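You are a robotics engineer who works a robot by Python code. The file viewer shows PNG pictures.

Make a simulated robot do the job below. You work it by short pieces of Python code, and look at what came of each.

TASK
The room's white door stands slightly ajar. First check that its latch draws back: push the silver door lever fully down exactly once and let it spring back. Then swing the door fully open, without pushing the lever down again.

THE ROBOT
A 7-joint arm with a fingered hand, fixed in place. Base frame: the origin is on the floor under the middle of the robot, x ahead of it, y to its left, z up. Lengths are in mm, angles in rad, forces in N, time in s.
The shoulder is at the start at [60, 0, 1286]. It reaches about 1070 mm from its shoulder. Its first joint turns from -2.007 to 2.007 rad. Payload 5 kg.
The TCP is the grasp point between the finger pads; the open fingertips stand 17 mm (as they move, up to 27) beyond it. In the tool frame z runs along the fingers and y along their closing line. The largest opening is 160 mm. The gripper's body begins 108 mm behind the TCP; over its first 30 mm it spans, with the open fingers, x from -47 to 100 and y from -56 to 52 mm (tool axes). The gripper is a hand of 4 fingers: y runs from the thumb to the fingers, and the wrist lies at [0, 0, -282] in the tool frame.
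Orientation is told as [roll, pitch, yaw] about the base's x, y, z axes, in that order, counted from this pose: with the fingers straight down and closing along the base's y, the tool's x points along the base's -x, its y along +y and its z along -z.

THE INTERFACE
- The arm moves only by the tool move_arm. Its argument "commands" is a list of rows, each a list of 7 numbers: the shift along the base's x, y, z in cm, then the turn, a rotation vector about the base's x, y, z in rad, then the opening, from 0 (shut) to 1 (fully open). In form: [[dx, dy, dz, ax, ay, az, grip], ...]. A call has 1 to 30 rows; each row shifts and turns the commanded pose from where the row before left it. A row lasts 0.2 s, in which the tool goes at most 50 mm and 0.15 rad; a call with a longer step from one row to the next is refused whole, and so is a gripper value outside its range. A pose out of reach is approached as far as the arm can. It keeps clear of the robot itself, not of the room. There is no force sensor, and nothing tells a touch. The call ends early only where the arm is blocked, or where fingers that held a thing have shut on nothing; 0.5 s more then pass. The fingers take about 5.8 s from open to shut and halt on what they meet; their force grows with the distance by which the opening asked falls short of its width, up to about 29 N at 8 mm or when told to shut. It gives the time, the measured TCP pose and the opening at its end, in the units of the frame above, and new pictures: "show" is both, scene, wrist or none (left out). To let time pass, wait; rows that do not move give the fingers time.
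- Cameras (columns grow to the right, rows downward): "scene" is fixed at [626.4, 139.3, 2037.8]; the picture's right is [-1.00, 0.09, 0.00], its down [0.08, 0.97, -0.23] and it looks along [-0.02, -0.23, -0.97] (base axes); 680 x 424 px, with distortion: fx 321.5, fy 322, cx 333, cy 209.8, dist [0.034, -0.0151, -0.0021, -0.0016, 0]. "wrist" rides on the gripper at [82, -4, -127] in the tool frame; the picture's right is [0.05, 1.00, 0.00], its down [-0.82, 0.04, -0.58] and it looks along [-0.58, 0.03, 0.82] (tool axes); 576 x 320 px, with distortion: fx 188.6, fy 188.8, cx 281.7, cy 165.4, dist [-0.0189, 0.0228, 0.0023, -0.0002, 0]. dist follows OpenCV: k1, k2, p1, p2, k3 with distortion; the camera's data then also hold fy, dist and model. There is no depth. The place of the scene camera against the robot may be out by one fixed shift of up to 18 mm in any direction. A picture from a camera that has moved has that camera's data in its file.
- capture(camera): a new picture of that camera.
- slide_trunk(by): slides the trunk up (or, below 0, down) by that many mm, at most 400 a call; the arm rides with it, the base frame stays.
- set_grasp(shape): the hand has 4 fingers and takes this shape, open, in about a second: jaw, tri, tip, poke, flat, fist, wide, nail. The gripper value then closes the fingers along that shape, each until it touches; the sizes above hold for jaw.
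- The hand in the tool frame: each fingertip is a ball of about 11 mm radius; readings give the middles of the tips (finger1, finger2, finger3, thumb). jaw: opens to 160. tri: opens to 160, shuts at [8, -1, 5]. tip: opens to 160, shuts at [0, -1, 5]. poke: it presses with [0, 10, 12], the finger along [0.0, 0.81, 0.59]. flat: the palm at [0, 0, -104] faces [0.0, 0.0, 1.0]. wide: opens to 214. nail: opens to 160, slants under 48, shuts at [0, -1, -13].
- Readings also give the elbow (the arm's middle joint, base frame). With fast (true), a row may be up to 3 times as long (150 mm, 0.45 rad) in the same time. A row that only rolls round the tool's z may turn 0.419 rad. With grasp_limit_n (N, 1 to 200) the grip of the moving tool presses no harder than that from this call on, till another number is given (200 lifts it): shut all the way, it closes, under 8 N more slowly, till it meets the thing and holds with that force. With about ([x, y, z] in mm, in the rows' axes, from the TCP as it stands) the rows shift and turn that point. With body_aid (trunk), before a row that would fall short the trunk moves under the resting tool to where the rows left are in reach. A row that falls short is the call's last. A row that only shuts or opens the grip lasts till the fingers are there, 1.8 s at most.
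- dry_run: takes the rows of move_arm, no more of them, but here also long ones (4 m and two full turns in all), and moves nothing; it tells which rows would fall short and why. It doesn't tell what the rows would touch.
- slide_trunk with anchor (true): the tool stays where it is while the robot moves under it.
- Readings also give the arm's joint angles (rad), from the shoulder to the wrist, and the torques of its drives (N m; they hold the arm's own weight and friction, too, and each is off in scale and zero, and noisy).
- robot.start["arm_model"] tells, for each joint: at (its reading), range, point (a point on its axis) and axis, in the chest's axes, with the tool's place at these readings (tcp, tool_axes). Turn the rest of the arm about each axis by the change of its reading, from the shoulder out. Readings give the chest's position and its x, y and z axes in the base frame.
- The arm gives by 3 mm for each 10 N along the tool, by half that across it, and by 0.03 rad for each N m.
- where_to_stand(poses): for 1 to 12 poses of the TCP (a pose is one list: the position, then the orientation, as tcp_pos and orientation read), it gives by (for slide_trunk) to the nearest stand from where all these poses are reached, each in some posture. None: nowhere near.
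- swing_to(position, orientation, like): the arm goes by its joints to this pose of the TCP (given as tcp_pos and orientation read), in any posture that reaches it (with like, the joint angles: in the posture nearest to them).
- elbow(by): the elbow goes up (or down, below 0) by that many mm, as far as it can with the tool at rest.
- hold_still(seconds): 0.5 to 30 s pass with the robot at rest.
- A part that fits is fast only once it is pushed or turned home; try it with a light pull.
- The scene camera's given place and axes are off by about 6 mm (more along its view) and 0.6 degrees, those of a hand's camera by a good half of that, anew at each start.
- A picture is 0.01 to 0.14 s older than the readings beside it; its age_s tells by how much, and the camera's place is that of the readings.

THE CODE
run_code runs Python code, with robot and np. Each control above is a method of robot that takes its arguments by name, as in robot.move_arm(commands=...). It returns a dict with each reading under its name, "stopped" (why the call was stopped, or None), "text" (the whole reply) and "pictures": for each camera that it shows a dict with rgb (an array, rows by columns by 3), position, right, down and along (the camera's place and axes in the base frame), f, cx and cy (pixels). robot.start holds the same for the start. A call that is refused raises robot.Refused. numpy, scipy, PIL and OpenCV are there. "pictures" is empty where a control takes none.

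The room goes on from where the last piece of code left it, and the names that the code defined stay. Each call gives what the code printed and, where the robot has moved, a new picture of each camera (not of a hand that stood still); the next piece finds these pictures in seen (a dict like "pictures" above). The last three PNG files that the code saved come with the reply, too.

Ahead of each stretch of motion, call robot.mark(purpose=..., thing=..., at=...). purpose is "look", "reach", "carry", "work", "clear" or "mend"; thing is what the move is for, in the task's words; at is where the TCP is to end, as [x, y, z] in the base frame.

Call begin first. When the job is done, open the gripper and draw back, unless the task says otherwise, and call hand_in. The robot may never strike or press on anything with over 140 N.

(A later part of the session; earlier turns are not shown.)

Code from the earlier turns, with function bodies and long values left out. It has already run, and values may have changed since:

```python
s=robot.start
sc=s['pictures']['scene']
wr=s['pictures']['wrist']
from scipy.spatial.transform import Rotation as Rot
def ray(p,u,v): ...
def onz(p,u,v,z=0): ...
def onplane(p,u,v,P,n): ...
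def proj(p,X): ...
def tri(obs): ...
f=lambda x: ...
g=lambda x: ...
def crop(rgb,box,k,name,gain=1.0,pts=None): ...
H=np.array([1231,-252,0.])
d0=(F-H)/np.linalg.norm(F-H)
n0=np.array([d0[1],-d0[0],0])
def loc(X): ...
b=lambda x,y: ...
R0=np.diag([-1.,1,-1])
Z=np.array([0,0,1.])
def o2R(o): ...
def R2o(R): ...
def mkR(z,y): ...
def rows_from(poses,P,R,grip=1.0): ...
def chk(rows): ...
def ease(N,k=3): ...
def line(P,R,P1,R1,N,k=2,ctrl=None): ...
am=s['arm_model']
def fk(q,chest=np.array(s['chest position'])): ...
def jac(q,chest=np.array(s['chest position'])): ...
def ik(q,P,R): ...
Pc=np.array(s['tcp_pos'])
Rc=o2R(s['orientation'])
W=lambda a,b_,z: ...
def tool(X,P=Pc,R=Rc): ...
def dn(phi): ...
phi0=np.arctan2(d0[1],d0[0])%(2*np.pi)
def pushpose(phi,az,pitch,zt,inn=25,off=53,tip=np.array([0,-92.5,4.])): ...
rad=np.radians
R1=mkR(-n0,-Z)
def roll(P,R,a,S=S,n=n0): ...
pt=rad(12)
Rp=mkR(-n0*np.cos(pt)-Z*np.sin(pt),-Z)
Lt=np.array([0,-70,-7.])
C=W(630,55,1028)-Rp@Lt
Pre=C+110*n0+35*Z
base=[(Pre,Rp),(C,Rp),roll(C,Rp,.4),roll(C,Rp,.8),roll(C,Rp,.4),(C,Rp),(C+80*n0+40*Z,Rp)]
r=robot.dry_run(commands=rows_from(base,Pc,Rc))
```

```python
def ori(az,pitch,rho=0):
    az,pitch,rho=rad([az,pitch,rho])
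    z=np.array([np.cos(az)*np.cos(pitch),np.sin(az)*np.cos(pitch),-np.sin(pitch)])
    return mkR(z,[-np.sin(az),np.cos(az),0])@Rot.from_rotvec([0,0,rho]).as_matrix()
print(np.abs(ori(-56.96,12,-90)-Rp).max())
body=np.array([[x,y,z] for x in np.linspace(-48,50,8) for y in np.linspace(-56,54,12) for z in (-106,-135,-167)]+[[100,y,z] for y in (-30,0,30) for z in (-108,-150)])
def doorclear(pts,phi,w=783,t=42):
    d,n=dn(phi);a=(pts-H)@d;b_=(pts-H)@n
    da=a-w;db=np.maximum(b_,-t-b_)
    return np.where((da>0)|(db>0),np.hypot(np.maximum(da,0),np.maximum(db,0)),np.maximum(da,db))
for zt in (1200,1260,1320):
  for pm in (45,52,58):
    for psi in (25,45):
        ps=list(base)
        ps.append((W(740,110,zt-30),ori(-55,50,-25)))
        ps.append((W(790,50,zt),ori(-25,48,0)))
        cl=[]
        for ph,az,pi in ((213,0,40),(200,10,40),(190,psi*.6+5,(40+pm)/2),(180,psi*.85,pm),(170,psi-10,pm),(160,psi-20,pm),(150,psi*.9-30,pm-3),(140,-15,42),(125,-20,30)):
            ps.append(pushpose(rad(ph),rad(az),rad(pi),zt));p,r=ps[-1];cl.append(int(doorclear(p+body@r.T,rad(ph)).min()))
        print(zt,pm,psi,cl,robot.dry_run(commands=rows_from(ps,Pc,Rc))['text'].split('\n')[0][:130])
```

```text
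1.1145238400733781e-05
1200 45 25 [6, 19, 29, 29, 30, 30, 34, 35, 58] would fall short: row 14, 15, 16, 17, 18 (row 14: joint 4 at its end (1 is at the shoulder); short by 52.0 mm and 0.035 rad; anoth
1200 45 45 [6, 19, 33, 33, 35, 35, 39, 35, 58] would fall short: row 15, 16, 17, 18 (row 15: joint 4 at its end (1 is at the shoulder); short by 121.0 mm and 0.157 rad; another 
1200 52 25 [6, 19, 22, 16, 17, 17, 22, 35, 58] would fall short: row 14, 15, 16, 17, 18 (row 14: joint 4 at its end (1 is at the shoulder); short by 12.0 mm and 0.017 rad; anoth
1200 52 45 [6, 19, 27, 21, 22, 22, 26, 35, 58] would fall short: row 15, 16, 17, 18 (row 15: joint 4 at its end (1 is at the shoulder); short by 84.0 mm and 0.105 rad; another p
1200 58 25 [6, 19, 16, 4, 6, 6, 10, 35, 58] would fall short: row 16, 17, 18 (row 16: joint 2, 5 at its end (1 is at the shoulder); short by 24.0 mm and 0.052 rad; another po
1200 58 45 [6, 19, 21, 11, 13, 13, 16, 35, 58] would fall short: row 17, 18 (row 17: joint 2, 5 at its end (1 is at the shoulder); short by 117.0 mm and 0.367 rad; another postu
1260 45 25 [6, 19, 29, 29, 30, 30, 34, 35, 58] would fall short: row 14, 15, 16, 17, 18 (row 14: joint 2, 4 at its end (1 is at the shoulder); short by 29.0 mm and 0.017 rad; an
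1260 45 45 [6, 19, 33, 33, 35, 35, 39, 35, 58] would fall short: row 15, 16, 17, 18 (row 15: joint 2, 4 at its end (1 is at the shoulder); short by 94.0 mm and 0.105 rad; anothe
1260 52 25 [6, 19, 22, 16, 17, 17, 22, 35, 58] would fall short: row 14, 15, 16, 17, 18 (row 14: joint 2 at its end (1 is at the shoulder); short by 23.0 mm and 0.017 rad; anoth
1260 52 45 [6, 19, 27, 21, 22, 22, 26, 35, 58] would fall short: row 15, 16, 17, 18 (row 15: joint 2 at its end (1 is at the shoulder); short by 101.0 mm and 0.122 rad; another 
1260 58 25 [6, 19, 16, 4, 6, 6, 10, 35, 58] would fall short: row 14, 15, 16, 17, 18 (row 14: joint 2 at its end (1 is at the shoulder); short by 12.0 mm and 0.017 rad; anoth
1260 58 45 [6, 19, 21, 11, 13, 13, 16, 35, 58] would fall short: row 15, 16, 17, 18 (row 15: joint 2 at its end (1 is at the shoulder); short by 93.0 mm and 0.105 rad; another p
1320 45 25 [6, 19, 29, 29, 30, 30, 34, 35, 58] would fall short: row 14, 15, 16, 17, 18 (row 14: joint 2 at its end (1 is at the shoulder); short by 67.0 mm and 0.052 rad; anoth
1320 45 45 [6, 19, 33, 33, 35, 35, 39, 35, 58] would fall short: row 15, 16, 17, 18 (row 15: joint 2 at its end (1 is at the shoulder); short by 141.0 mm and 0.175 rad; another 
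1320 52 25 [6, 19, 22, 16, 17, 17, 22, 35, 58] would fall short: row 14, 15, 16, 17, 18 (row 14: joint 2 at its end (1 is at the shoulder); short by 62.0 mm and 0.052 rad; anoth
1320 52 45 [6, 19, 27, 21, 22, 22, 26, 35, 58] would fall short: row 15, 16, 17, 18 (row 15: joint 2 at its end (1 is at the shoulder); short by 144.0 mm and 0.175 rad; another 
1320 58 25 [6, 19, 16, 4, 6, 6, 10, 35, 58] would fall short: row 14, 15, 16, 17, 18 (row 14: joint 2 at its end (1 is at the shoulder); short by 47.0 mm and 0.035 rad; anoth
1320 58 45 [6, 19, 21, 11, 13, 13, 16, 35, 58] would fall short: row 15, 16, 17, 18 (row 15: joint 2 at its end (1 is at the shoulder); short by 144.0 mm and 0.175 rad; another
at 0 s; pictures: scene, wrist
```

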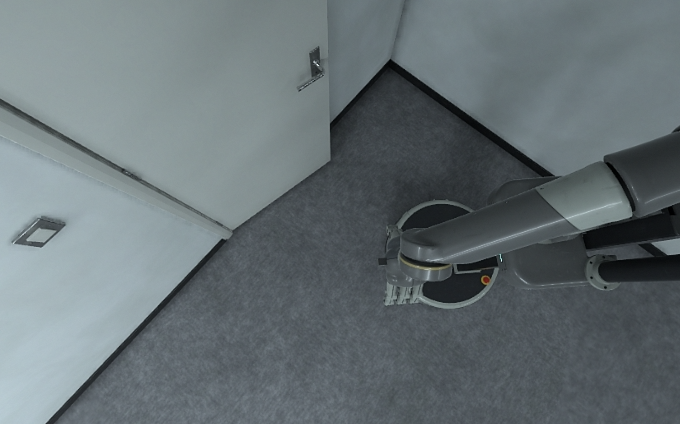

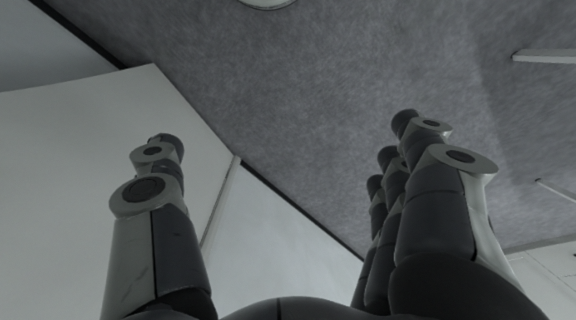

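```python
from scipy.interpolate import PchipInterpolator as PC
def ttip(gr): return np.array([0,-12.5-80*gr,4.3])
def push2(ph,az,pi,gr,zt,inn=28,off=53,rho=0):
    d,n=dn(rad(ph));T=H+(783-inn)*d-off*n+zt*Z;R=ori(az,pi,rho);return T-R@ttip(gr),R
for zt in (1170,1210):
  for prof in ([(213,5,28,.75),(203,15,35,.6),(193,35,43,.5),(183,52,50,.5),(173,62,55,.5),(163,58,56,.5),(153,45,56,.5),(143,25,52,.5),(133,5,45,.5),(123,-10,35,.5),(113,-15,25,.5)],
               [(213,5,28,.75),(203,15,35,.6),(193,30,43,.5),(183,45,50,.5),(173,55,55,.5),(163,58,56,.5),(153,50,56,.5),(143,40,52,.5),(133,25,48,.5),(123,12,42,.5),(113,5,32,.5)]):
    ps=list(base)
    ps.append((W(740,110,zt-30),ori(-55,50,-25)))
    ps.append((W(790,40,zt),ori(-25,42,0)))
    cl=[]
    for ph,az,pi,gr in prof:
        ps.append(push2(ph,az,pi,gr,zt));p,r=ps[-1];cl.append(int(doorclear(p+body@r.T,rad(ph)).min()))
    print(zt,cl,robot.dry_run(commands=rows_from(ps,Pc,Rc))['text'].split('\n')[0][:200])
q=np.array(s['joint angles']);p0,r0=Pc,Rc
for p,r in ps:
    for pp,rr in line(p0,r0,p,r,12,0): q,e=ik(q,pp,rr)
    p0,r0=p,r;print(q,round(e,3),fk(q)[2][3].round(),fk(q)[2][5].round())
```

```text
1170 [25, 28, 26, 24, 24, 25, 23, 26, 35, 51, 71] would fall short: row 20 (row 20: joint 7 at its end (1 is at the shoulder); short by 18.0 mm and 0.035 rad; no clear posture reaches the last pose from here; it does with the tool turned by [0.209, -
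1170 [25, 28, 24, 20, 20, 25, 26, 34, 40, 50, 70] every row is in reach
1210 [25, 28, 26, 24, 24, 25, 23, 26, 35, 51, 71] would fall short: row 20 (row 20: joint 7 at its end (1 is at the shoulder); short by 18.0 mm and 0.035 rad; no clear posture reaches the last pose from here; it does with the tool turned by [0.209, -
1210 [25, 28, 24, 20, 20, 25, 26, 34, 40, 50, 70] every row is in reach
[-0.027  1.223 -0.578  1.923 -2.791  1.12   0.093] 0.0 [ 436.  -11. 1387.] [ 458. -220. 1052.]
[ 0.164  1.373 -0.571  1.536 -2.759  0.942  0.056] 0.0 [ 438.  -84. 1329.] [ 518. -312. 1017.]
[ 0.101  1.512 -0.688  1.487 -2.577  0.874 -0.266] 0.0 [ 444.  -64. 1278.] [ 509. -318.  983.]
[ 0.056  1.647 -0.805  1.459 -2.418  0.831 -0.587] 0.0 [ 442.  -50. 1229.] [ 489. -331.  956.]
[ 0.1    1.513 -0.689  1.487 -2.576  0.873 -0.265] 0.0 [ 444.  -64. 1278.] [ 509. -318.  983.]
[ 0.163  1.374 -0.573  1.536 -2.758  0.941  0.058] 0.0 [ 438.  -84. 1329.] [ 518. -312. 1017.]
[ 0.017  1.228 -0.588  1.849 -2.8    1.064  0.09 ] 0.0 [ 436.  -28. 1385.] [ 475. -245. 1057.]
[ 0.339  0.617 -0.651  1.688 -2.228 -0.368  0.716] 0.0 [ 288. -105. 1583.] [ 447. -415. 1396.]
[ 0.967  0.688 -0.178  1.414 -1.806 -0.724  0.294] 0.0 [ 212. -231. 1560.] [ 357. -561. 1399.]
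[ 1.173  1.009  0.087  0.959 -1.663 -1.248  0.144] 0.0 [ 199. -320. 1459.] [ 369. -658. 1344.]
[ 1.214  0.75   0.07   1.362 -1.726 -1.347  0.003] 0.0 [ 166. -273. 1542.] [ 315. -598. 1374.]
[ 1.185  0.554  0.049  1.616 -1.869 -1.455 -0.087] 0.0 [ 152. -219. 1594.] [ 300. -533. 1405.]
[ 1.097  0.347  0.058  1.877 -2.024 -1.447 -0.191] 0.0 [ 140. -149. 1636.] [ 313. -437. 1429.]
[ 0.973  0.139  0.129  2.121 -2.122 -1.337 -0.211] 0.0 [ 117.  -74. 1663.] [ 338. -317. 1444.]
[ 0.826 -0.015  0.266  2.294 -2.089 -1.177 -0.129] 0.0 [  90.  -17. 1673.] [ 364. -190. 1447.]
[ 0.639 -0.085  0.485  2.359 -2.042 -0.845  0.131] 0.0 [  73.   14. 1674.] [ 391.  -45. 1447.]
[ 0.442  0.066  0.692  2.256 -2.23  -0.377  0.489] 0.0 [ 122.   -1. 1670.] [ 428.   87. 1435.]
[-0.741  0.311 -0.277  1.963 -2.862 -0.173  1.467] 0.0 [ 182.   97. 1642.] [ 482.  231. 1423.]
[-1.095  0.733 -0.698  1.506 -2.782 -0.299  1.912] 0.0 [ 212.  239. 1553.] [ 557.  359. 1401.]
[-1.011  1.184 -0.921  0.873 -2.689 -0.507  2.32 ] 0.0 [ 282.  295. 1410.] [ 641.  453. 1362.]
at 0 s; pictures: scene, wrist
```

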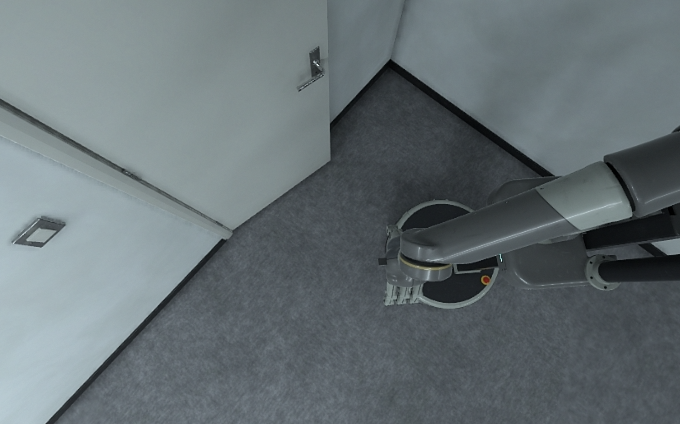

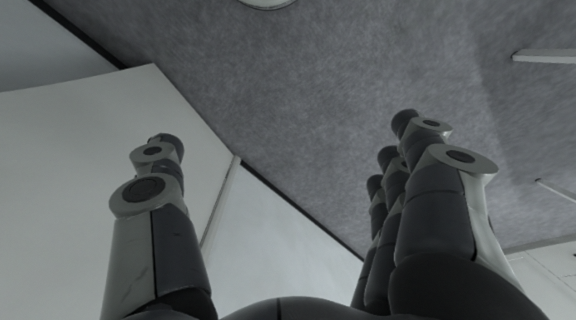

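```python
log=[]
def go(poses,grip=1.0,show='both',**kw):
    global Pc,Rc,last
    rows=rows_from(poses,Pc,Rc,grip);chk(rows)
    last=robot.move_arm(commands=rows,show=show,**kw)
    Pc,Rc=poses[-1];log.append((Pc,Rc,last))
    print(last['text']);print('stopped',last['stopped'],'| err',np.array(last['tcp_pos'])-Pc,Rot.from_matrix(o2R(last['orientation'])@Rc.T).as_rotvec())
    return last
ps=line(Pc,Rc,Pre,Rp,18,k=2)
t=robot.dry_run(commands=rows_from(ps,Pc,Rc))['text'];print(t)
if t.startswith('every'):
    robot.mark(purpose='reach',thing='silver door lever',at=[float(v) for v in Pre])
    r1=go(ps);w1=r1['pictures']['wrist']
    crop(w1['rgb'],(0,0,576,320),3,'a.png',1.3)
```

```text
every row is in reach
fingertips at the last pose, as now bent (base frame): [[577.0, -458.0, 904.0], [602.0, -442.0, 904.0], [627.0, -426.0, 904.0], [621.0, -471.0, 1083.0]]
18 rows; max step 37.47900456971228 0.09124714466436096
time: 4.1
tcp_pos: [608.2, -451.3, 992.7]
orientation: [-1.362, -0.002, 0.577]
grip_width: 160.2
shape: jaw
fingertips: [[30.5, 90.0, 5.4], [0.3, 90.2, 6.5], [-30.2, 89.9, 5.7], [0.0, -92.2, 4.3]]
joint angles: [0.014, 1.201, -0.536, 1.922, -2.813, 1.15, 0.045]
joint torques: [-0.39, -25.43, -5.58, -5.91, 0.41, 1.81, -0.04]
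elbow: [431.5, -25.4, 1393.5]
joints allow a turn about the tool's z of: [3.142, -4.363]
trunk travel left (down, up): [-895.0, 95.0]
chest position: [0.5, -0.0, 1285.8]
chest axes: [[1.0, 0.0, 0.0002], [0.0, 1.0, 0.0], [-0.0002, 0.0, 1.0]]
stopped None | err [-0.511 -0.595 -0.374] [ 0.001 -0.002  0.   ]
at 4 s; pictures: scene, wrist, a.png
```

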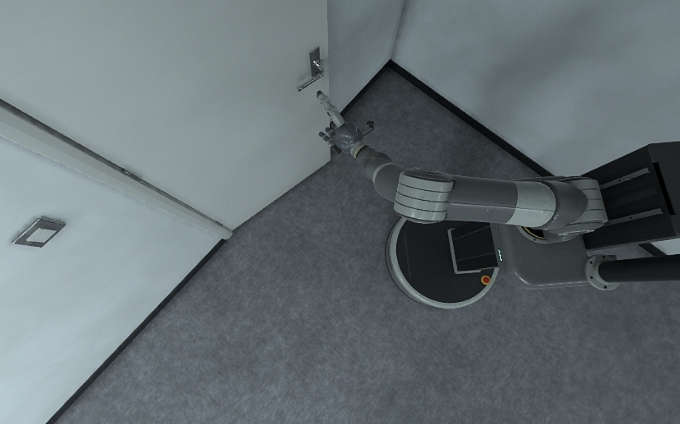

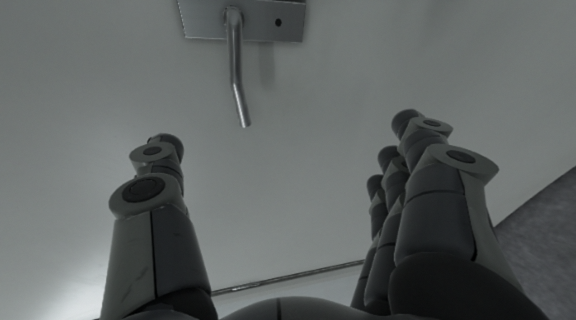

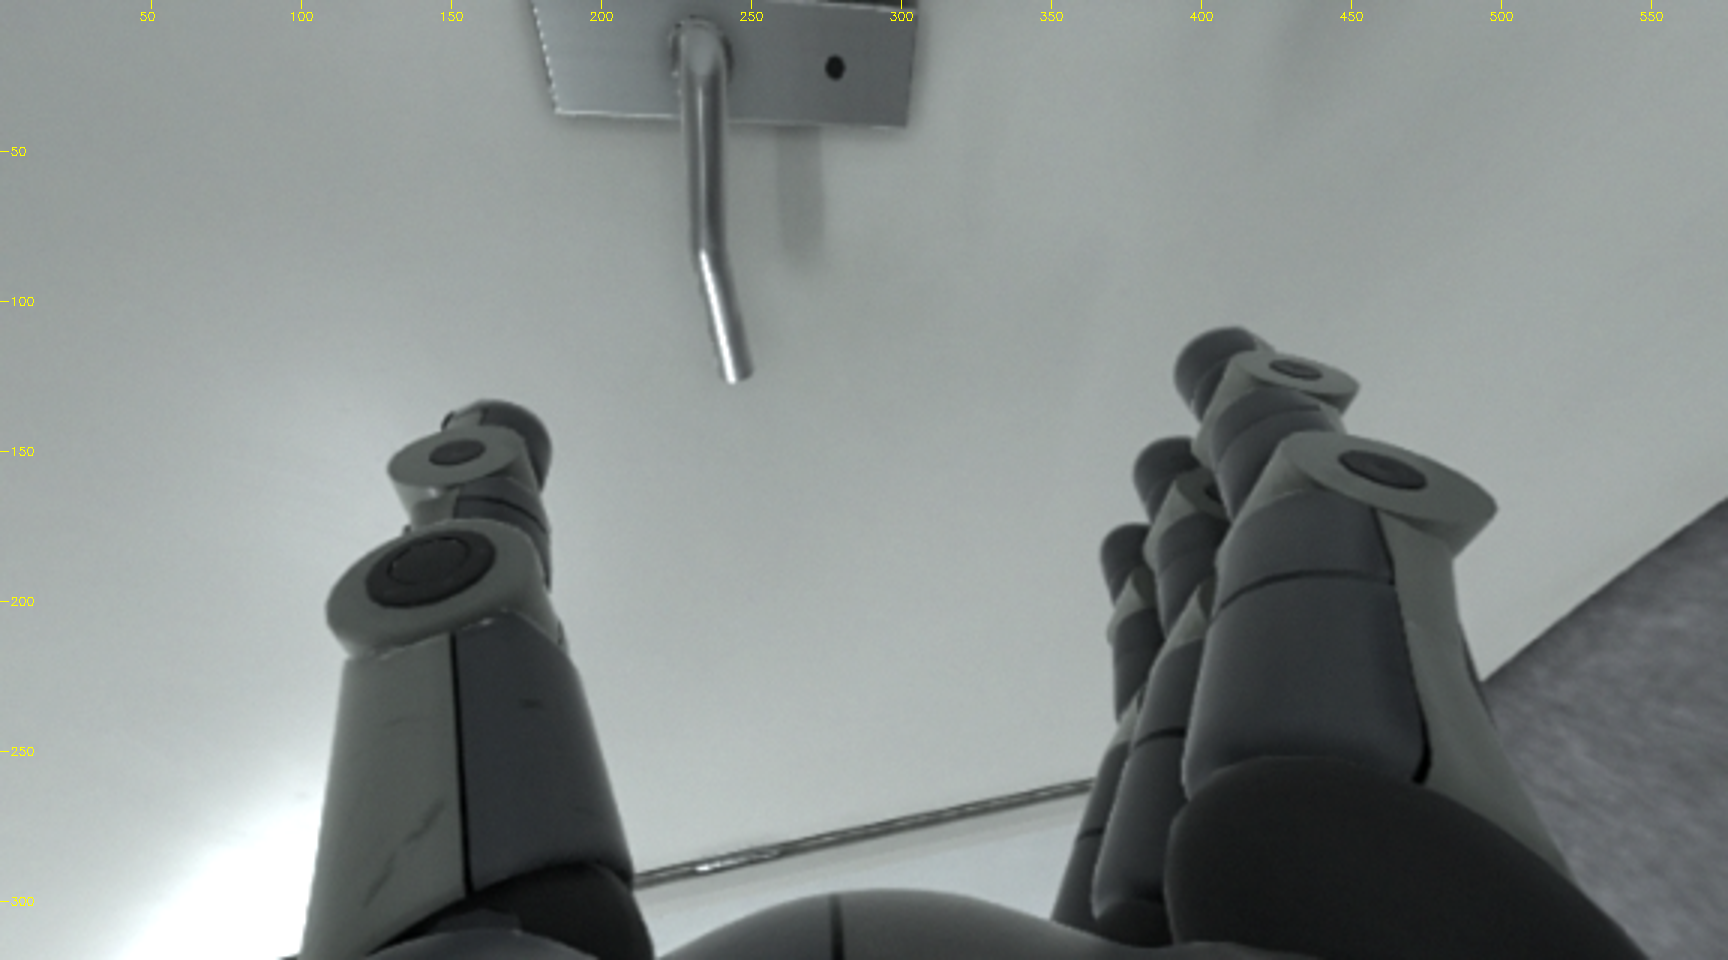

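```python
s1=r1['pictures']['scene']
wavg=np.mean([robot.capture(camera='wrist')['pictures']['wrist']['rgb'].astype(float) for _ in range(4)],0)
crop(wavg,(170,0,320,140),8,'a.png',1.3)
def tips(r):
    P=np.array(r['tcp_pos']);R=o2R(r['orientation']);return P+np.array(r['fingertips'])@R.T
crop(s1['rgb'],(290,35,390,165),9,'b.png',1.5,proj(s1,np.vstack([tips(r1),w1['position']])))
for nm,a,b_ in (('plate top-left',(308.7,52.8),(185.3,37.3)),('plate bottom-left',(311.3,76.4),(301.5,41.8)),('keyhole',(315.9,71.9),(277.8,22.2)),('tip',(297.3,88.6),(245.4,125.5)),('elbow',(322,72),(233.5,17))):
    X,e=tri([(sc,*a),(w1,*b_)]);print(nm,X,loc(X),e)
for u,v in ((1485,680),(1726,499)):
    X=onz(w1,g(u),g(v),8);print('bottom',loc(X))
for u,v in ((640,881),(740,860),(1090,785)):
    print('hinge',loc(onplane(w1,g(u),g(v),H,n0)))
print(loc(w1['position']))
```

```text
plate top-left [ 642.173 -632.89  1083.328] [ 701.279    1.738 1083.328] [np.float64(0.07996502785813742), np.float64(0.07996502785801557)]
plate bottom-left [ 644.522 -645.297  934.921] [706.074  -9.945 934.921] [np.float64(3.804994565019952), np.float64(3.804994565019922)]
keyhole [ 622.708 -640.815  970.88 ] [721.917   5.706 970.88 ] [np.float64(0.34503869918272667), np.float64(0.3450386991823466)]
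tip [ 694.495 -541.264 1020.912] [ 607.461   50.02  1020.912] [np.float64(1.965324432386268), np.float64(1.965324432386553)]
elbow [ 599.509 -601.406 1023.918] [ 719.878   51.391 1023.918] [np.float64(2.4798819718067096), np.float64(2.479881971806693)]
bottom [ 81.94  -13.572   8.   ]
bottom [396.95  -12.681   8.   ]
hinge [   1.991   -0.    1157.951]
hinge [   2.6      0.    1050.179]
hinge [ 13.372   0.    609.602]
[ 712.602  294.43  1026.4  ]
at 4 s; pictures: a.png, b.png
```

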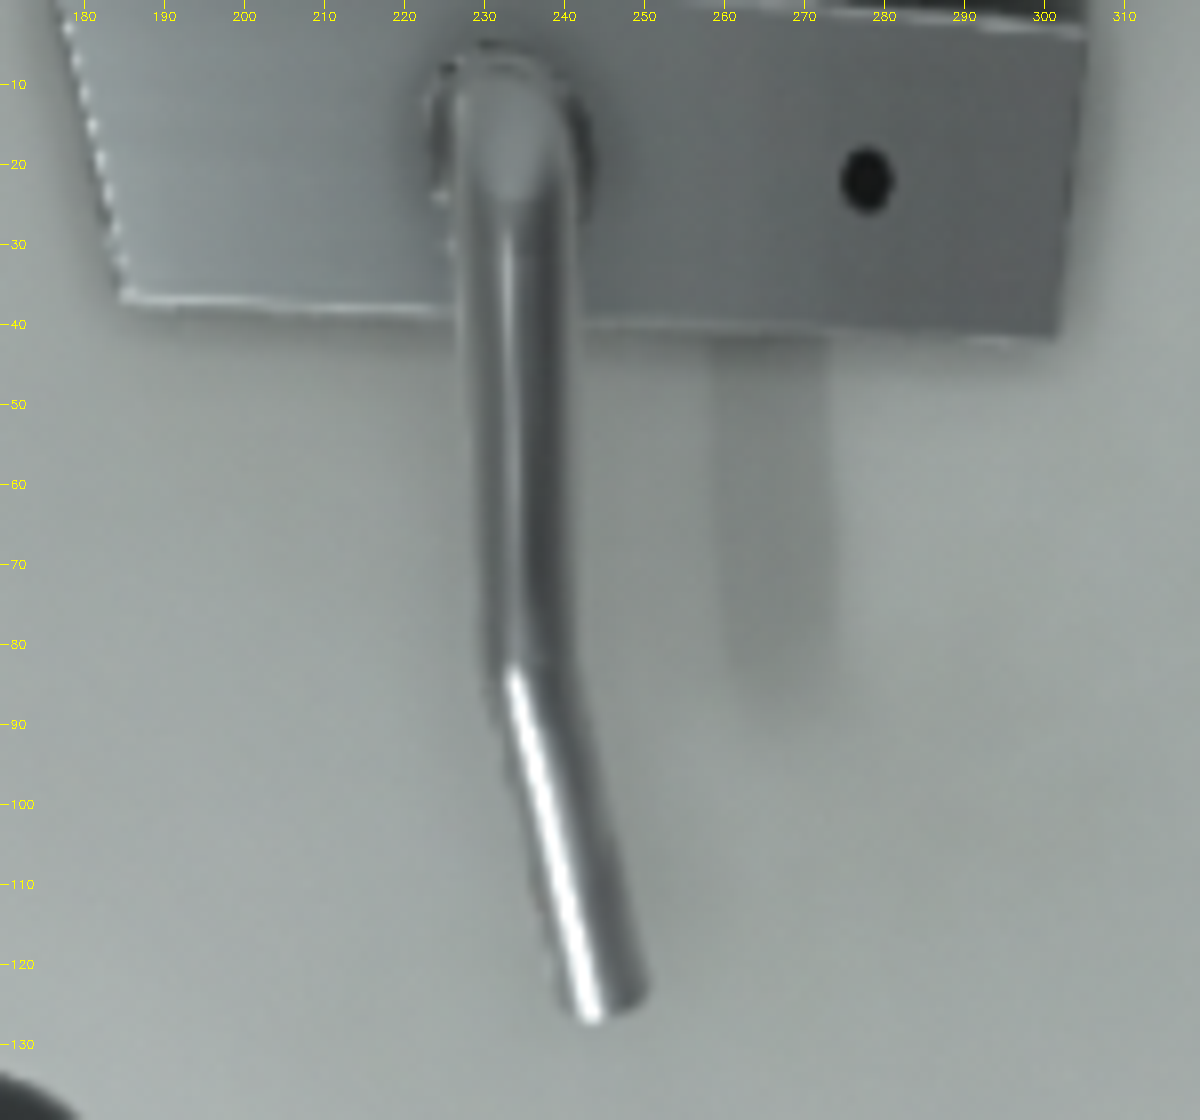

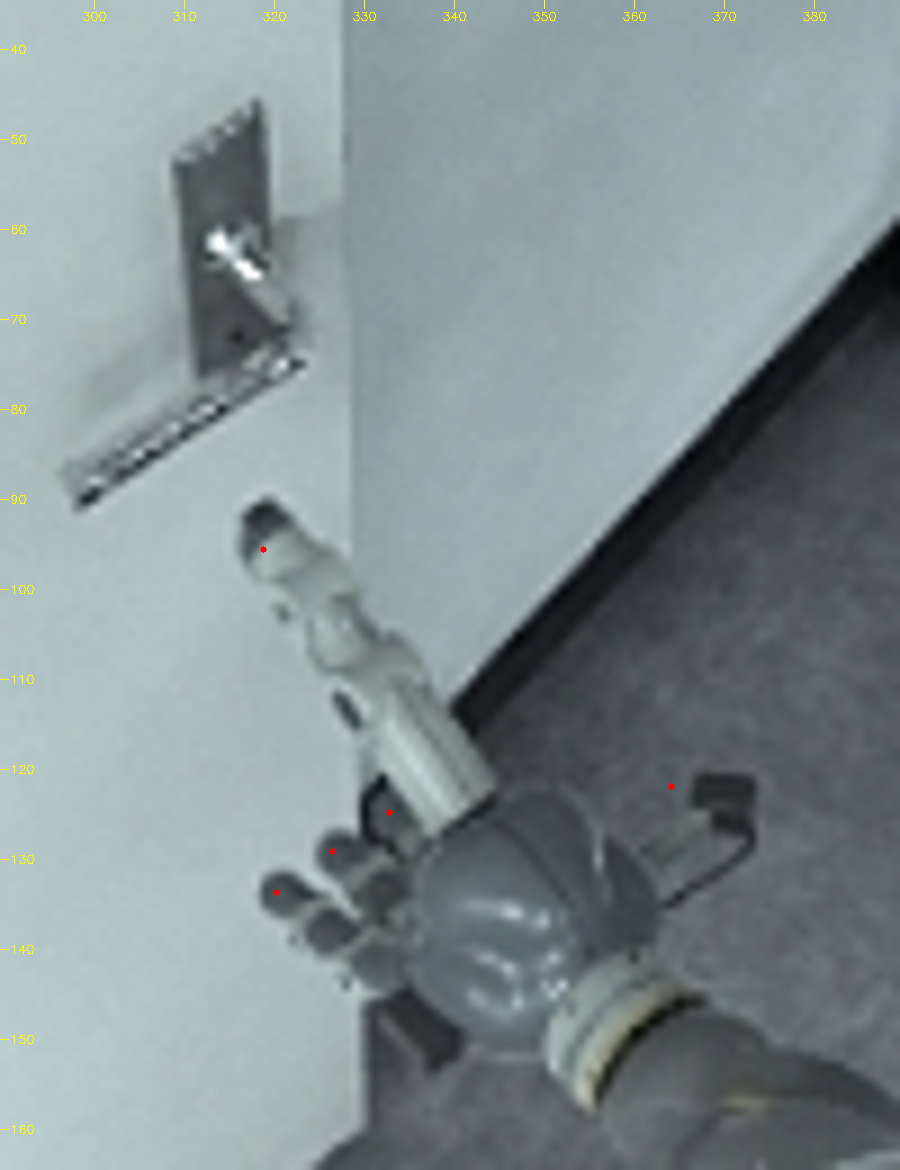

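```python
for (u1,u2,v) in ((226.5,241.5,20),(227.5,241.5,50),(229.5,241.3,82),(234,245.5,102),(239.3,250.5,123)):
    print(loc(onplane(w1,u1,v,H+52*n0,n0)),loc(onplane(w1,u2,v,H+52*n0,n0)))
S=W(720,52,1024)
# thumb pad point (tool) laid on the top of the bar
pad=np.array([0,-79.5,-7.])
C=W(632,52,1032)-Rp@pad
A=C+12*Z
ps=line(Pc,Rc,A,Rp,6,k=2,ctrl=A+25*n0+14*Z)
t=robot.dry_run(commands=rows_from(ps+[(C,Rp),roll(C,Rp,.5,S),roll(C,Rp,1.0,S)],Pc,Rc))['text'];print(t,loc(A),loc(Pc))
if t.startswith('every'):
    robot.mark(purpose='reach',thing='silver door lever',at=[float(v) for v in A])
    r2=go(ps);w2=r2['pictures']['wrist']
    crop(w2['rgb'],(0,0,576,320),3,'a.png',1.3)
    crop(r2['pictures']['scene']['rgb'],(270,35,370,135),9,'b.png',1.5)
```

```text
[ 719.388   52.    1031.877] [ 720.287   52.    1017.186]
[ 693.842   52.    1033.855] [ 694.367   52.    1019.082]
[ 661.62    52.    1035.165] [ 661.692   52.    1021.608]
[ 638.264   52.    1032.16 ] [ 638.048   52.    1018.069]
[ 610.331   52.    1027.814] [ 609.752   52.    1013.046]
every row is in reach
fingertips at the last pose, as now bent (base frame): [[500.0, -640.0, 889.0], [513.0, -631.0, 864.0], [527.0, -622.0, 838.0], [659.0, -579.0, 960.0]] [632.     61.682 964.782] [630.    172.707 993.074]
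6 rows; max step 32.36293694214321 1.1173729101281547e-16
time: 5.8
tcp_pos: [667.0, -545.7, 964.8]
orientation: [-1.361, 0.002, 0.578]
grip_width: 160.2
shape: jaw
fingertips: [[30.5, 90.0, 5.4], [0.3, 90.2, 6.5], [-30.2, 89.9, 5.7], [0.0, -92.2, 4.3]]
joint angles: [0.195, 1.344, -0.536, 1.545, -2.787, 0.963, 0.019]
joint torques: [0.13, -29.59, -5.86, -8.77, 0.26, 1.69, -0.01]
elbow: [435.2, -93.9, 1339.7]
joints allow a turn about the tool's z of: [3.142, -2.618]
trunk travel left (down, up): [-895.0, 95.0]
chest position: [0.8, -0.0, 1285.7]
chest axes: [[1.0, 0.0, -0.0001], [0.0, 1.0, 0.0], [0.0001, 0.0, 1.0]]
stopped None | err [-0.566 -0.833  0.018] [-0.001  0.002  0.001]
at 6 s; pictures: scene, wrist, a.png, b.png
```

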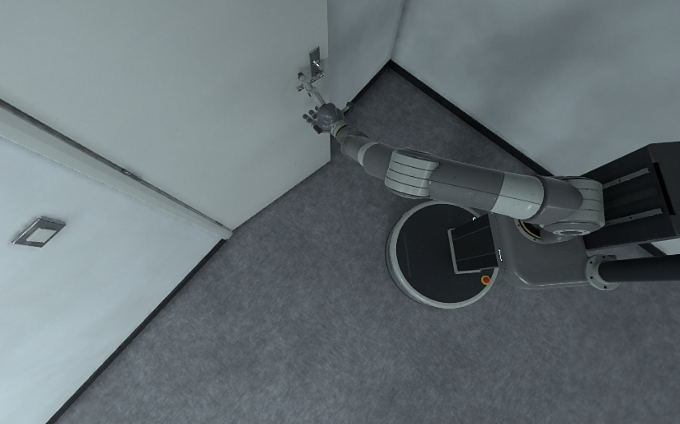

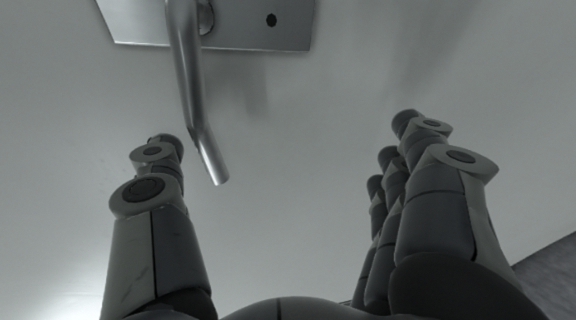

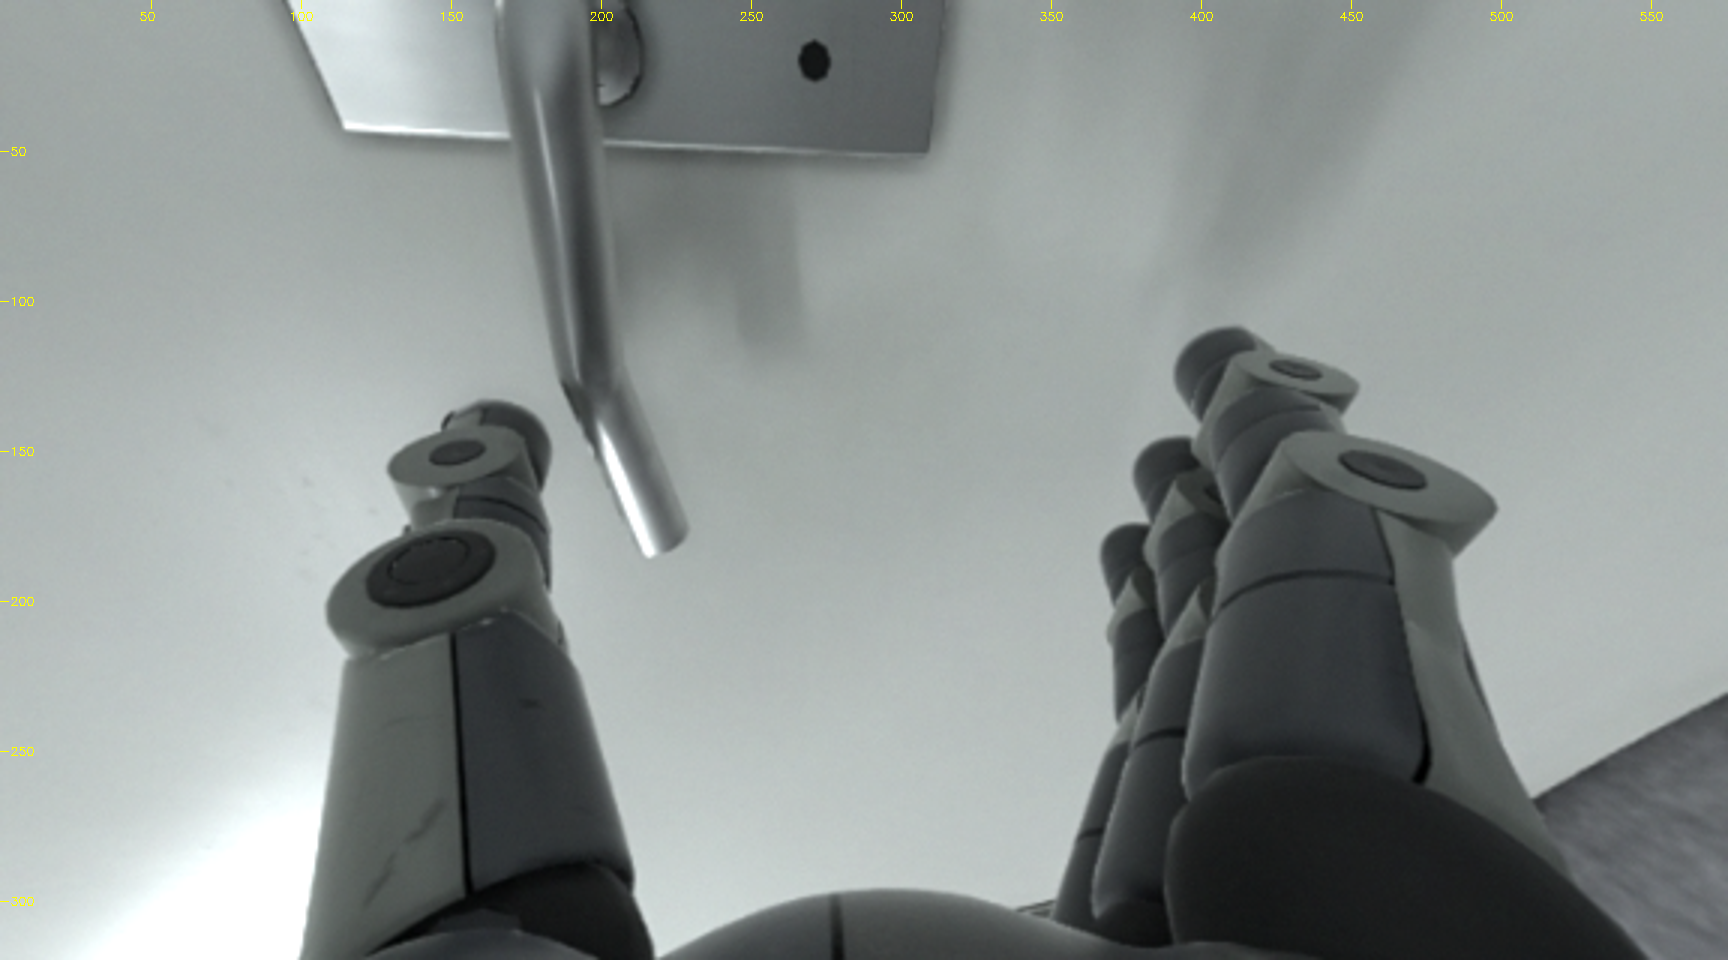

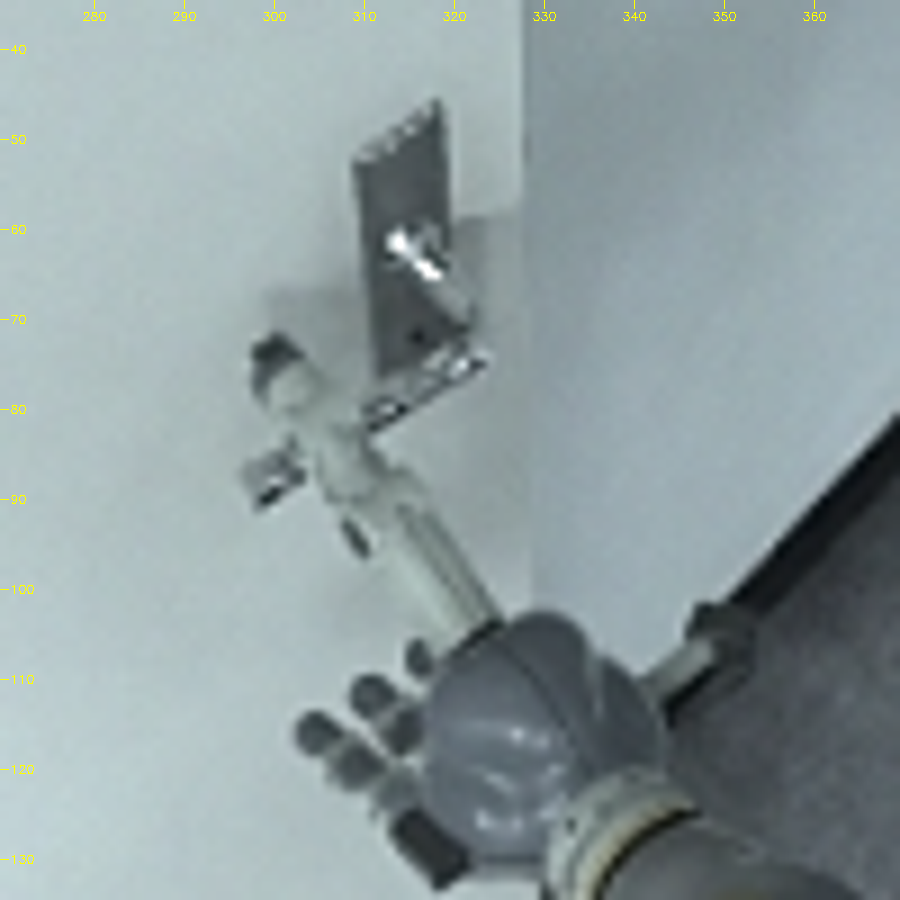

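```python
feat={}
for nm,a,b_ in (('ptl',(184.8,36.6),(g(345),g(128))),('pbl',(301.7,41.8),(g(929),g(153))),('key',(277.8,22.1),(g(814),g(60.5))),('tip',(245.2,124.8),(g(666),g(543))),('bend',(235.4,83.5),(g(593),g(382)))):
    X,e=tri([(w1,*a),(w2,*b_)]);feat[nm]=X;print(nm,X,loc(X),e)
print(loc(w2['position']),[loc(t) for t in tips(r2)])
print(loc(onplane(w2,g(600),g(50),H+6*n0,n0)),loc(onplane(w1,233.3,16.5,H+6*n0,n0)))
c=robot.capture(camera='wrist');print(c['text'])
```

```text
ptl [ 653.018 -648.353 1087.316] [ 700.618  -17.138 1087.316] [np.float64(0.5694365225229943), np.float64(0.5694365225230604)]
pbl [ 605.463 -584.629  954.426] [705.739  62.209 954.426] [np.float64(0.8803558196779184), np.float64(0.8803558196776177)]
key [ 680.419 -737.534  949.393] [ 726.27  -106.838  949.393] [np.float64(0.15201513589276816), np.float64(0.15201513589279808)]
tip [ 699.052 -542.183 1018.206] [ 604.142   46.765 1018.206] [np.float64(2.109789664078389), np.float64(2.1097896640782388)]
bend [ 651.007 -567.864 1027.193] [ 658.42    51.432 1027.193] [np.float64(1.9789122047693448), np.float64(1.978912204769329)]
[714.087 183.383 996.2  ] [array([663.625,  74.713, 875.71 ]), array([633.425,  73.719, 875.225]), array([602.925,  74.481, 875.624]), array([ 632.719,   37.885, 1054.083])]
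[ 720.292    6.    1018.413] [ 724.423    6.    1024.721]
taken
at 6 s; pictures: none, as the robot has not moved
```

```python
S=W(722,51,1024.5)
C=C-2*n0
def lever_angle(w,u,v,bb=50):
    X=loc(onplane(w,u,v,H+bb*n0,n0));s_=loc(S)
    return np.degrees(np.arctan2(s_[2]-X[2],s_[0]-X[0])),np.hypot(s_[2]-X[2],s_[0]-X[0])
print('rest',lever_angle(w2,g(666),g(543)))
angs=[0.04,0.12,0.2,0.28,0.36,0.44,0.51,0.56]
ps=[(C+5*Z,Rp)]+[roll(C,Rp,a,S) for a in angs]
robot.mark(purpose='work',thing='silver door lever',at=[float(v) for v in ps[-1][0]])
r3=go(ps);w3=r3['pictures']['wrist']
crop(w3['rgb'],(0,0,576,320),3,'a.png',1.3,[(g(666),g(543)),(g(593),g(382))])
crop(r3['pictures']['scene']['rgb'],(280,35,380,135),9,'b.png',1.5)
```

```text
rest (np.float64(4.220020945709045), np.float64(116.7422232731977))
9 rows; max step 9.203973572853904 0.08000000000000011
time: 8.0
tcp_pos: [626.7, -573.7, 915.9]
orientation: [-1.364, 0.563, 0.579]
grip_width: 160.2
shape: jaw
fingertips: [[30.5, 90.0, 5.4], [0.3, 90.2, 6.5], [-30.2, 89.9, 5.7], [0.0, -92.4, 4.4]]
joint angles: [0.115, 1.562, -0.702, 1.452, -2.532, 0.881, -0.433]
joint torques: [1.08, -25.61, -6.82, -3.05, 0.77, 1.13, -0.03]
elbow: [442.8, -67.6, 1257.5]
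joints allow a turn about the tool's z of: [3.84, -1.745]
trunk travel left (down, up): [-895.0, 95.0]
chest position: [1.0, 0.4, 1285.8]
chest axes: [[1.0, 0.0001, -0.0002], [-0.0001, 1.0, -0.0002], [0.0002, 0.0002, 1.0]]
stopped None | err [ 1.503  1.109 -0.03 ] [-0.004  0.001  0.004]
at 8 s; pictures: scene, wrist, a.png, b.png
```

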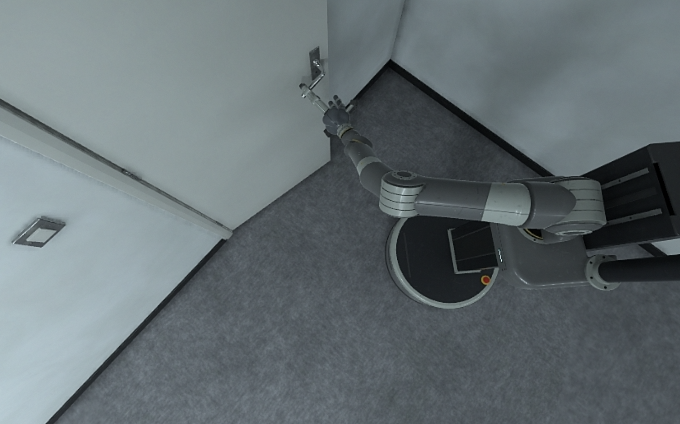

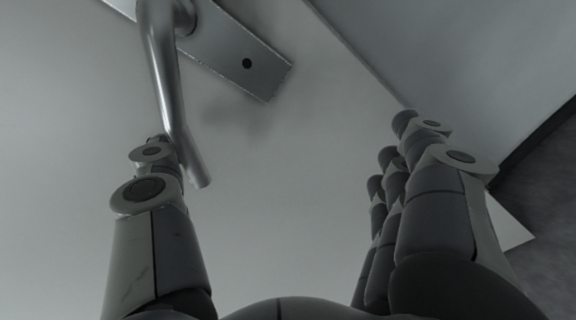

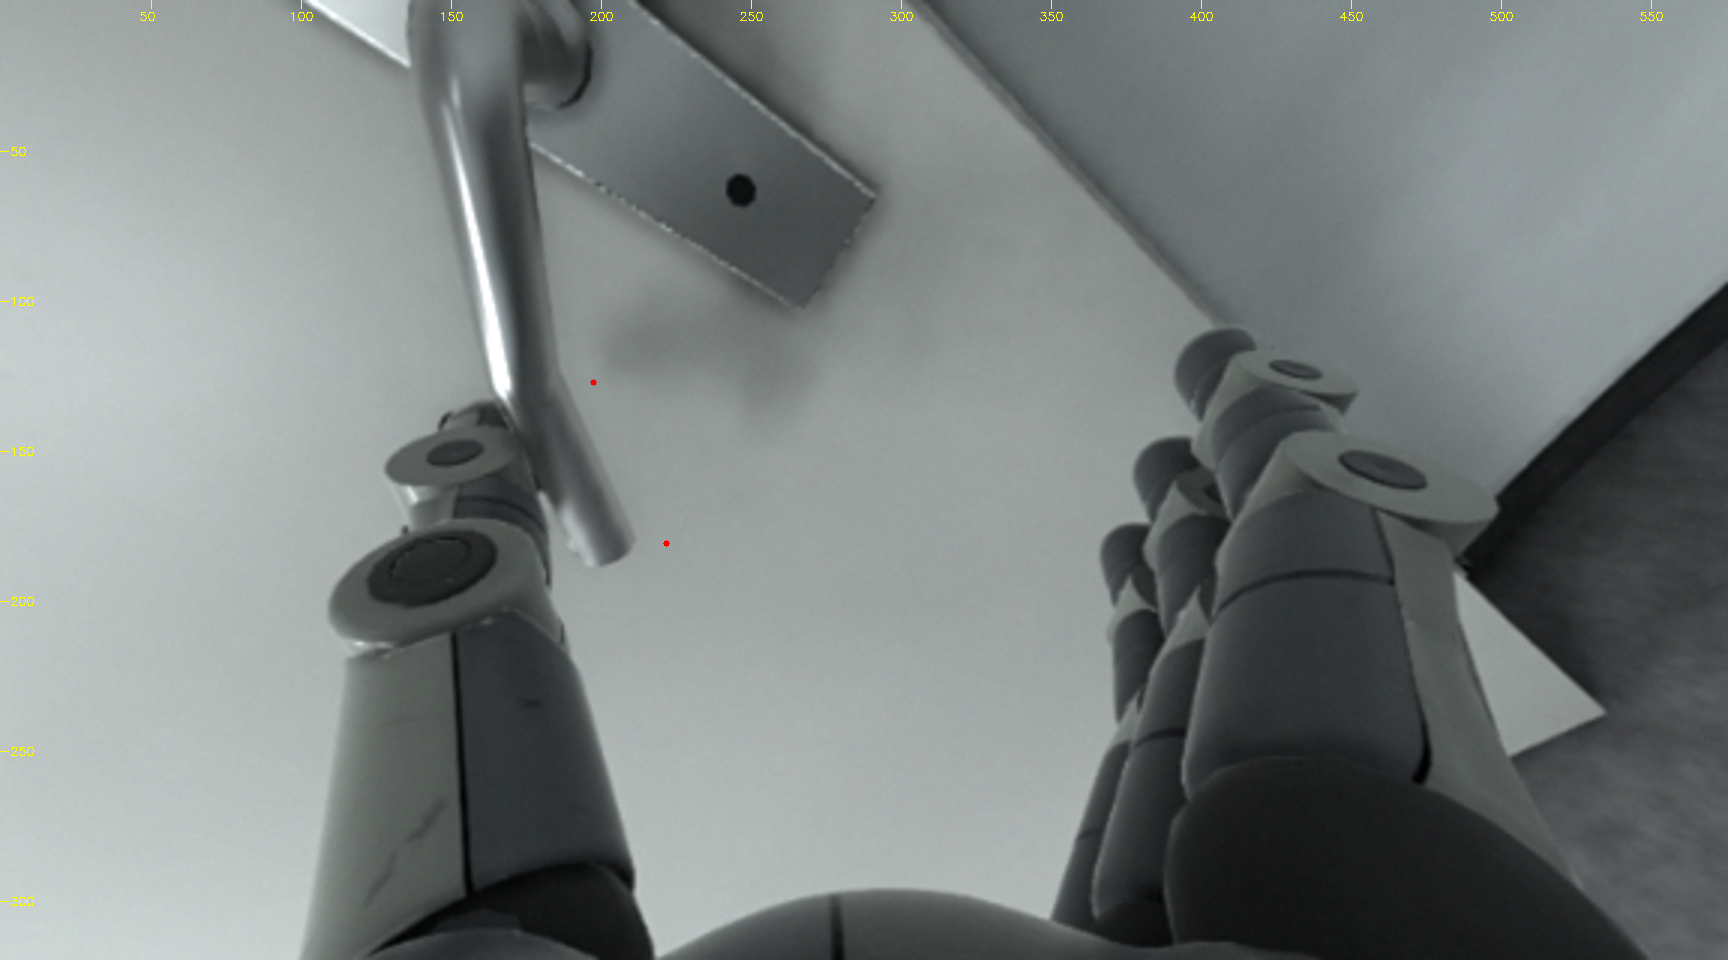

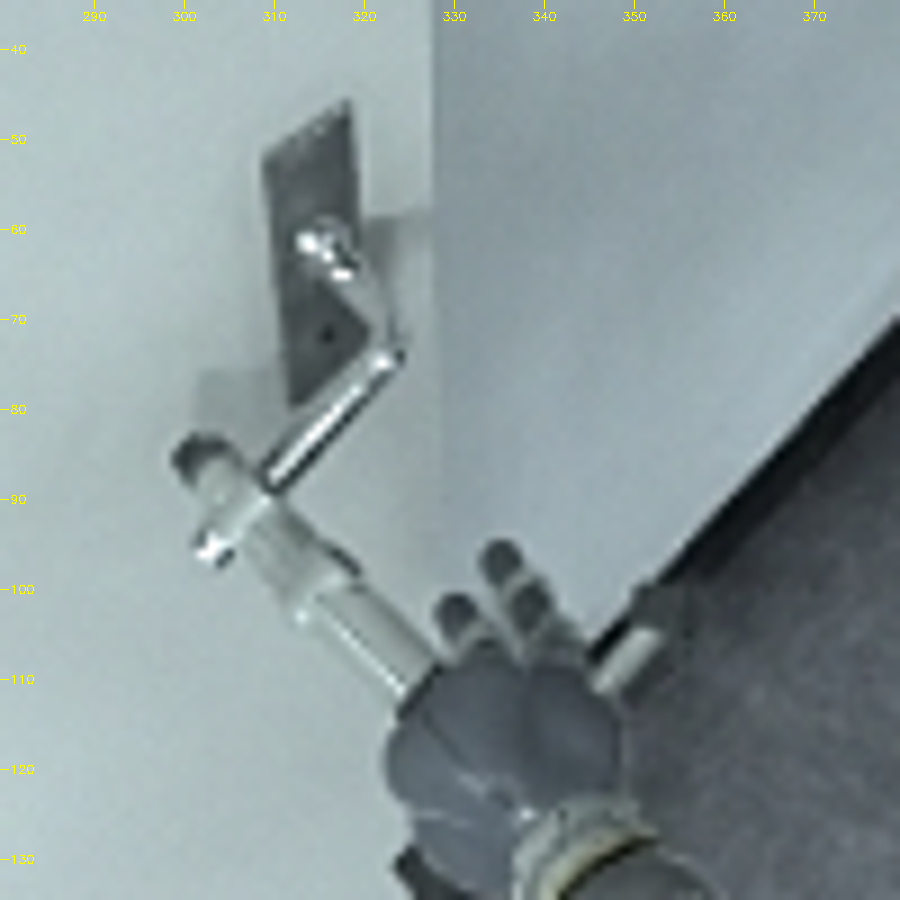

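```python
print('angle',lever_angle(w3,g(607),g(549)))
def gravreg(q):
    P,R,pts,axs=fk(q);cols=[]
    for pnt,k in ((pts[3],3),(pts[5],4),(pts[5]+R[:,2]*150,7)):
        cols.append([np.dot(axs[i],np.cross((pnt-pts[i])/1000,[0,0,9.81])) if i<k else 0 for i in range(7)])
    return np.array(cols).T
free=[s,r1,r2]
def fitg():
    global mg
    A_=np.vstack([gravreg(r['joint angles']) for r in free]);b_=np.concatenate([r['joint torques'] for r in free])
    mg=np.linalg.lstsq(A_,b_,rcond=None)[0];return (b_-A_@mg).reshape(-1,7)
print(fitg(),mg)
def force(r,pt_tool):
    q=r['joint angles'];P,R,pts,axs=fk(q);X=P+R@pt_tool
    J=np.cross(axs,(X-pts)/1000);res=np.array(r['joint torques'])-gravreg(q)@mg
    w=1/np.array([.5,.7,.4,.4,.1,.1,.05])
    return -np.linalg.lstsq(J*w[:,None],res*w,rcond=None)[0]
Fv=force(r3,pad);print('force on thumb',Fv,np.linalg.norm(Fv))
ang=0.56
if np.linalg.norm(Fv)<22:
    ps=[roll(C,Rp,a,S) for a in (0.61,0.66)];ang=0.66
    robot.mark(purpose='work',thing='silver door lever',at=[float(v) for v in ps[-1][0]])
    r4=go(ps);w4=r4['pictures']['wrist'];Fv=force(r4,pad);print('force',Fv,np.linalg.norm(Fv))
    crop(w4['rgb'],(0,0,576,320),3,'a.png',1.3,[(g(607),g(549))])
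```

```text
angle (np.float64(34.018345867991286), np.float64(115.89117082027384))
[[-0.128  1.185  0.006 -2.844  0.051 -0.03  -0.03 ]
 [-0.388 -0.314  3.107 -2.782 -0.103  0.288 -0.04 ]
 [ 0.133 -0.237  3.18  -3.186 -0.092  0.166 -0.01 ]] [2.899 2.221 1.223]
force on thumb [ 4.202 -4.258  2.1  ] 6.339414067477409
2 rows; max step 5.7534184069029966 0.05000000000000012
time: 9.1
tcp_pos: [618.4, -580.5, 912.9]
orientation: [-1.362, 0.663, 0.581]
grip_width: 159.7
shape: jaw
fingertips: [[30.5, 90.0, 5.4], [0.3, 90.2, 6.5], [-30.2, 89.9, 5.7], [0.4, -91.0, 4.2]]
joint angles: [0.105, 1.593, -0.733, 1.445, -2.496, 0.869, -0.511]
joint torques: [1.61, -25.37, -6.63, -1.79, 0.7, 0.84, -0.02]
elbow: [441.4, -64.7, 1248.6]
joints allow a turn about the tool's z of: [4.014, -1.745]
trunk travel left (down, up): [-895.0, 95.0]
chest position: [0.8, 0.5, 1285.8]
chest axes: [[1.0, 0.0, -0.0001], [0.0, 1.0, -0.0003], [0.0001, 0.0003, 1.0]]
stopped None | err [2.449 0.322 0.237] [-0.002  0.002  0.005]
force [ 4.908 -4.289  3.057] 7.19907464887844
at 9 s; pictures: scene, wrist, a.png
```

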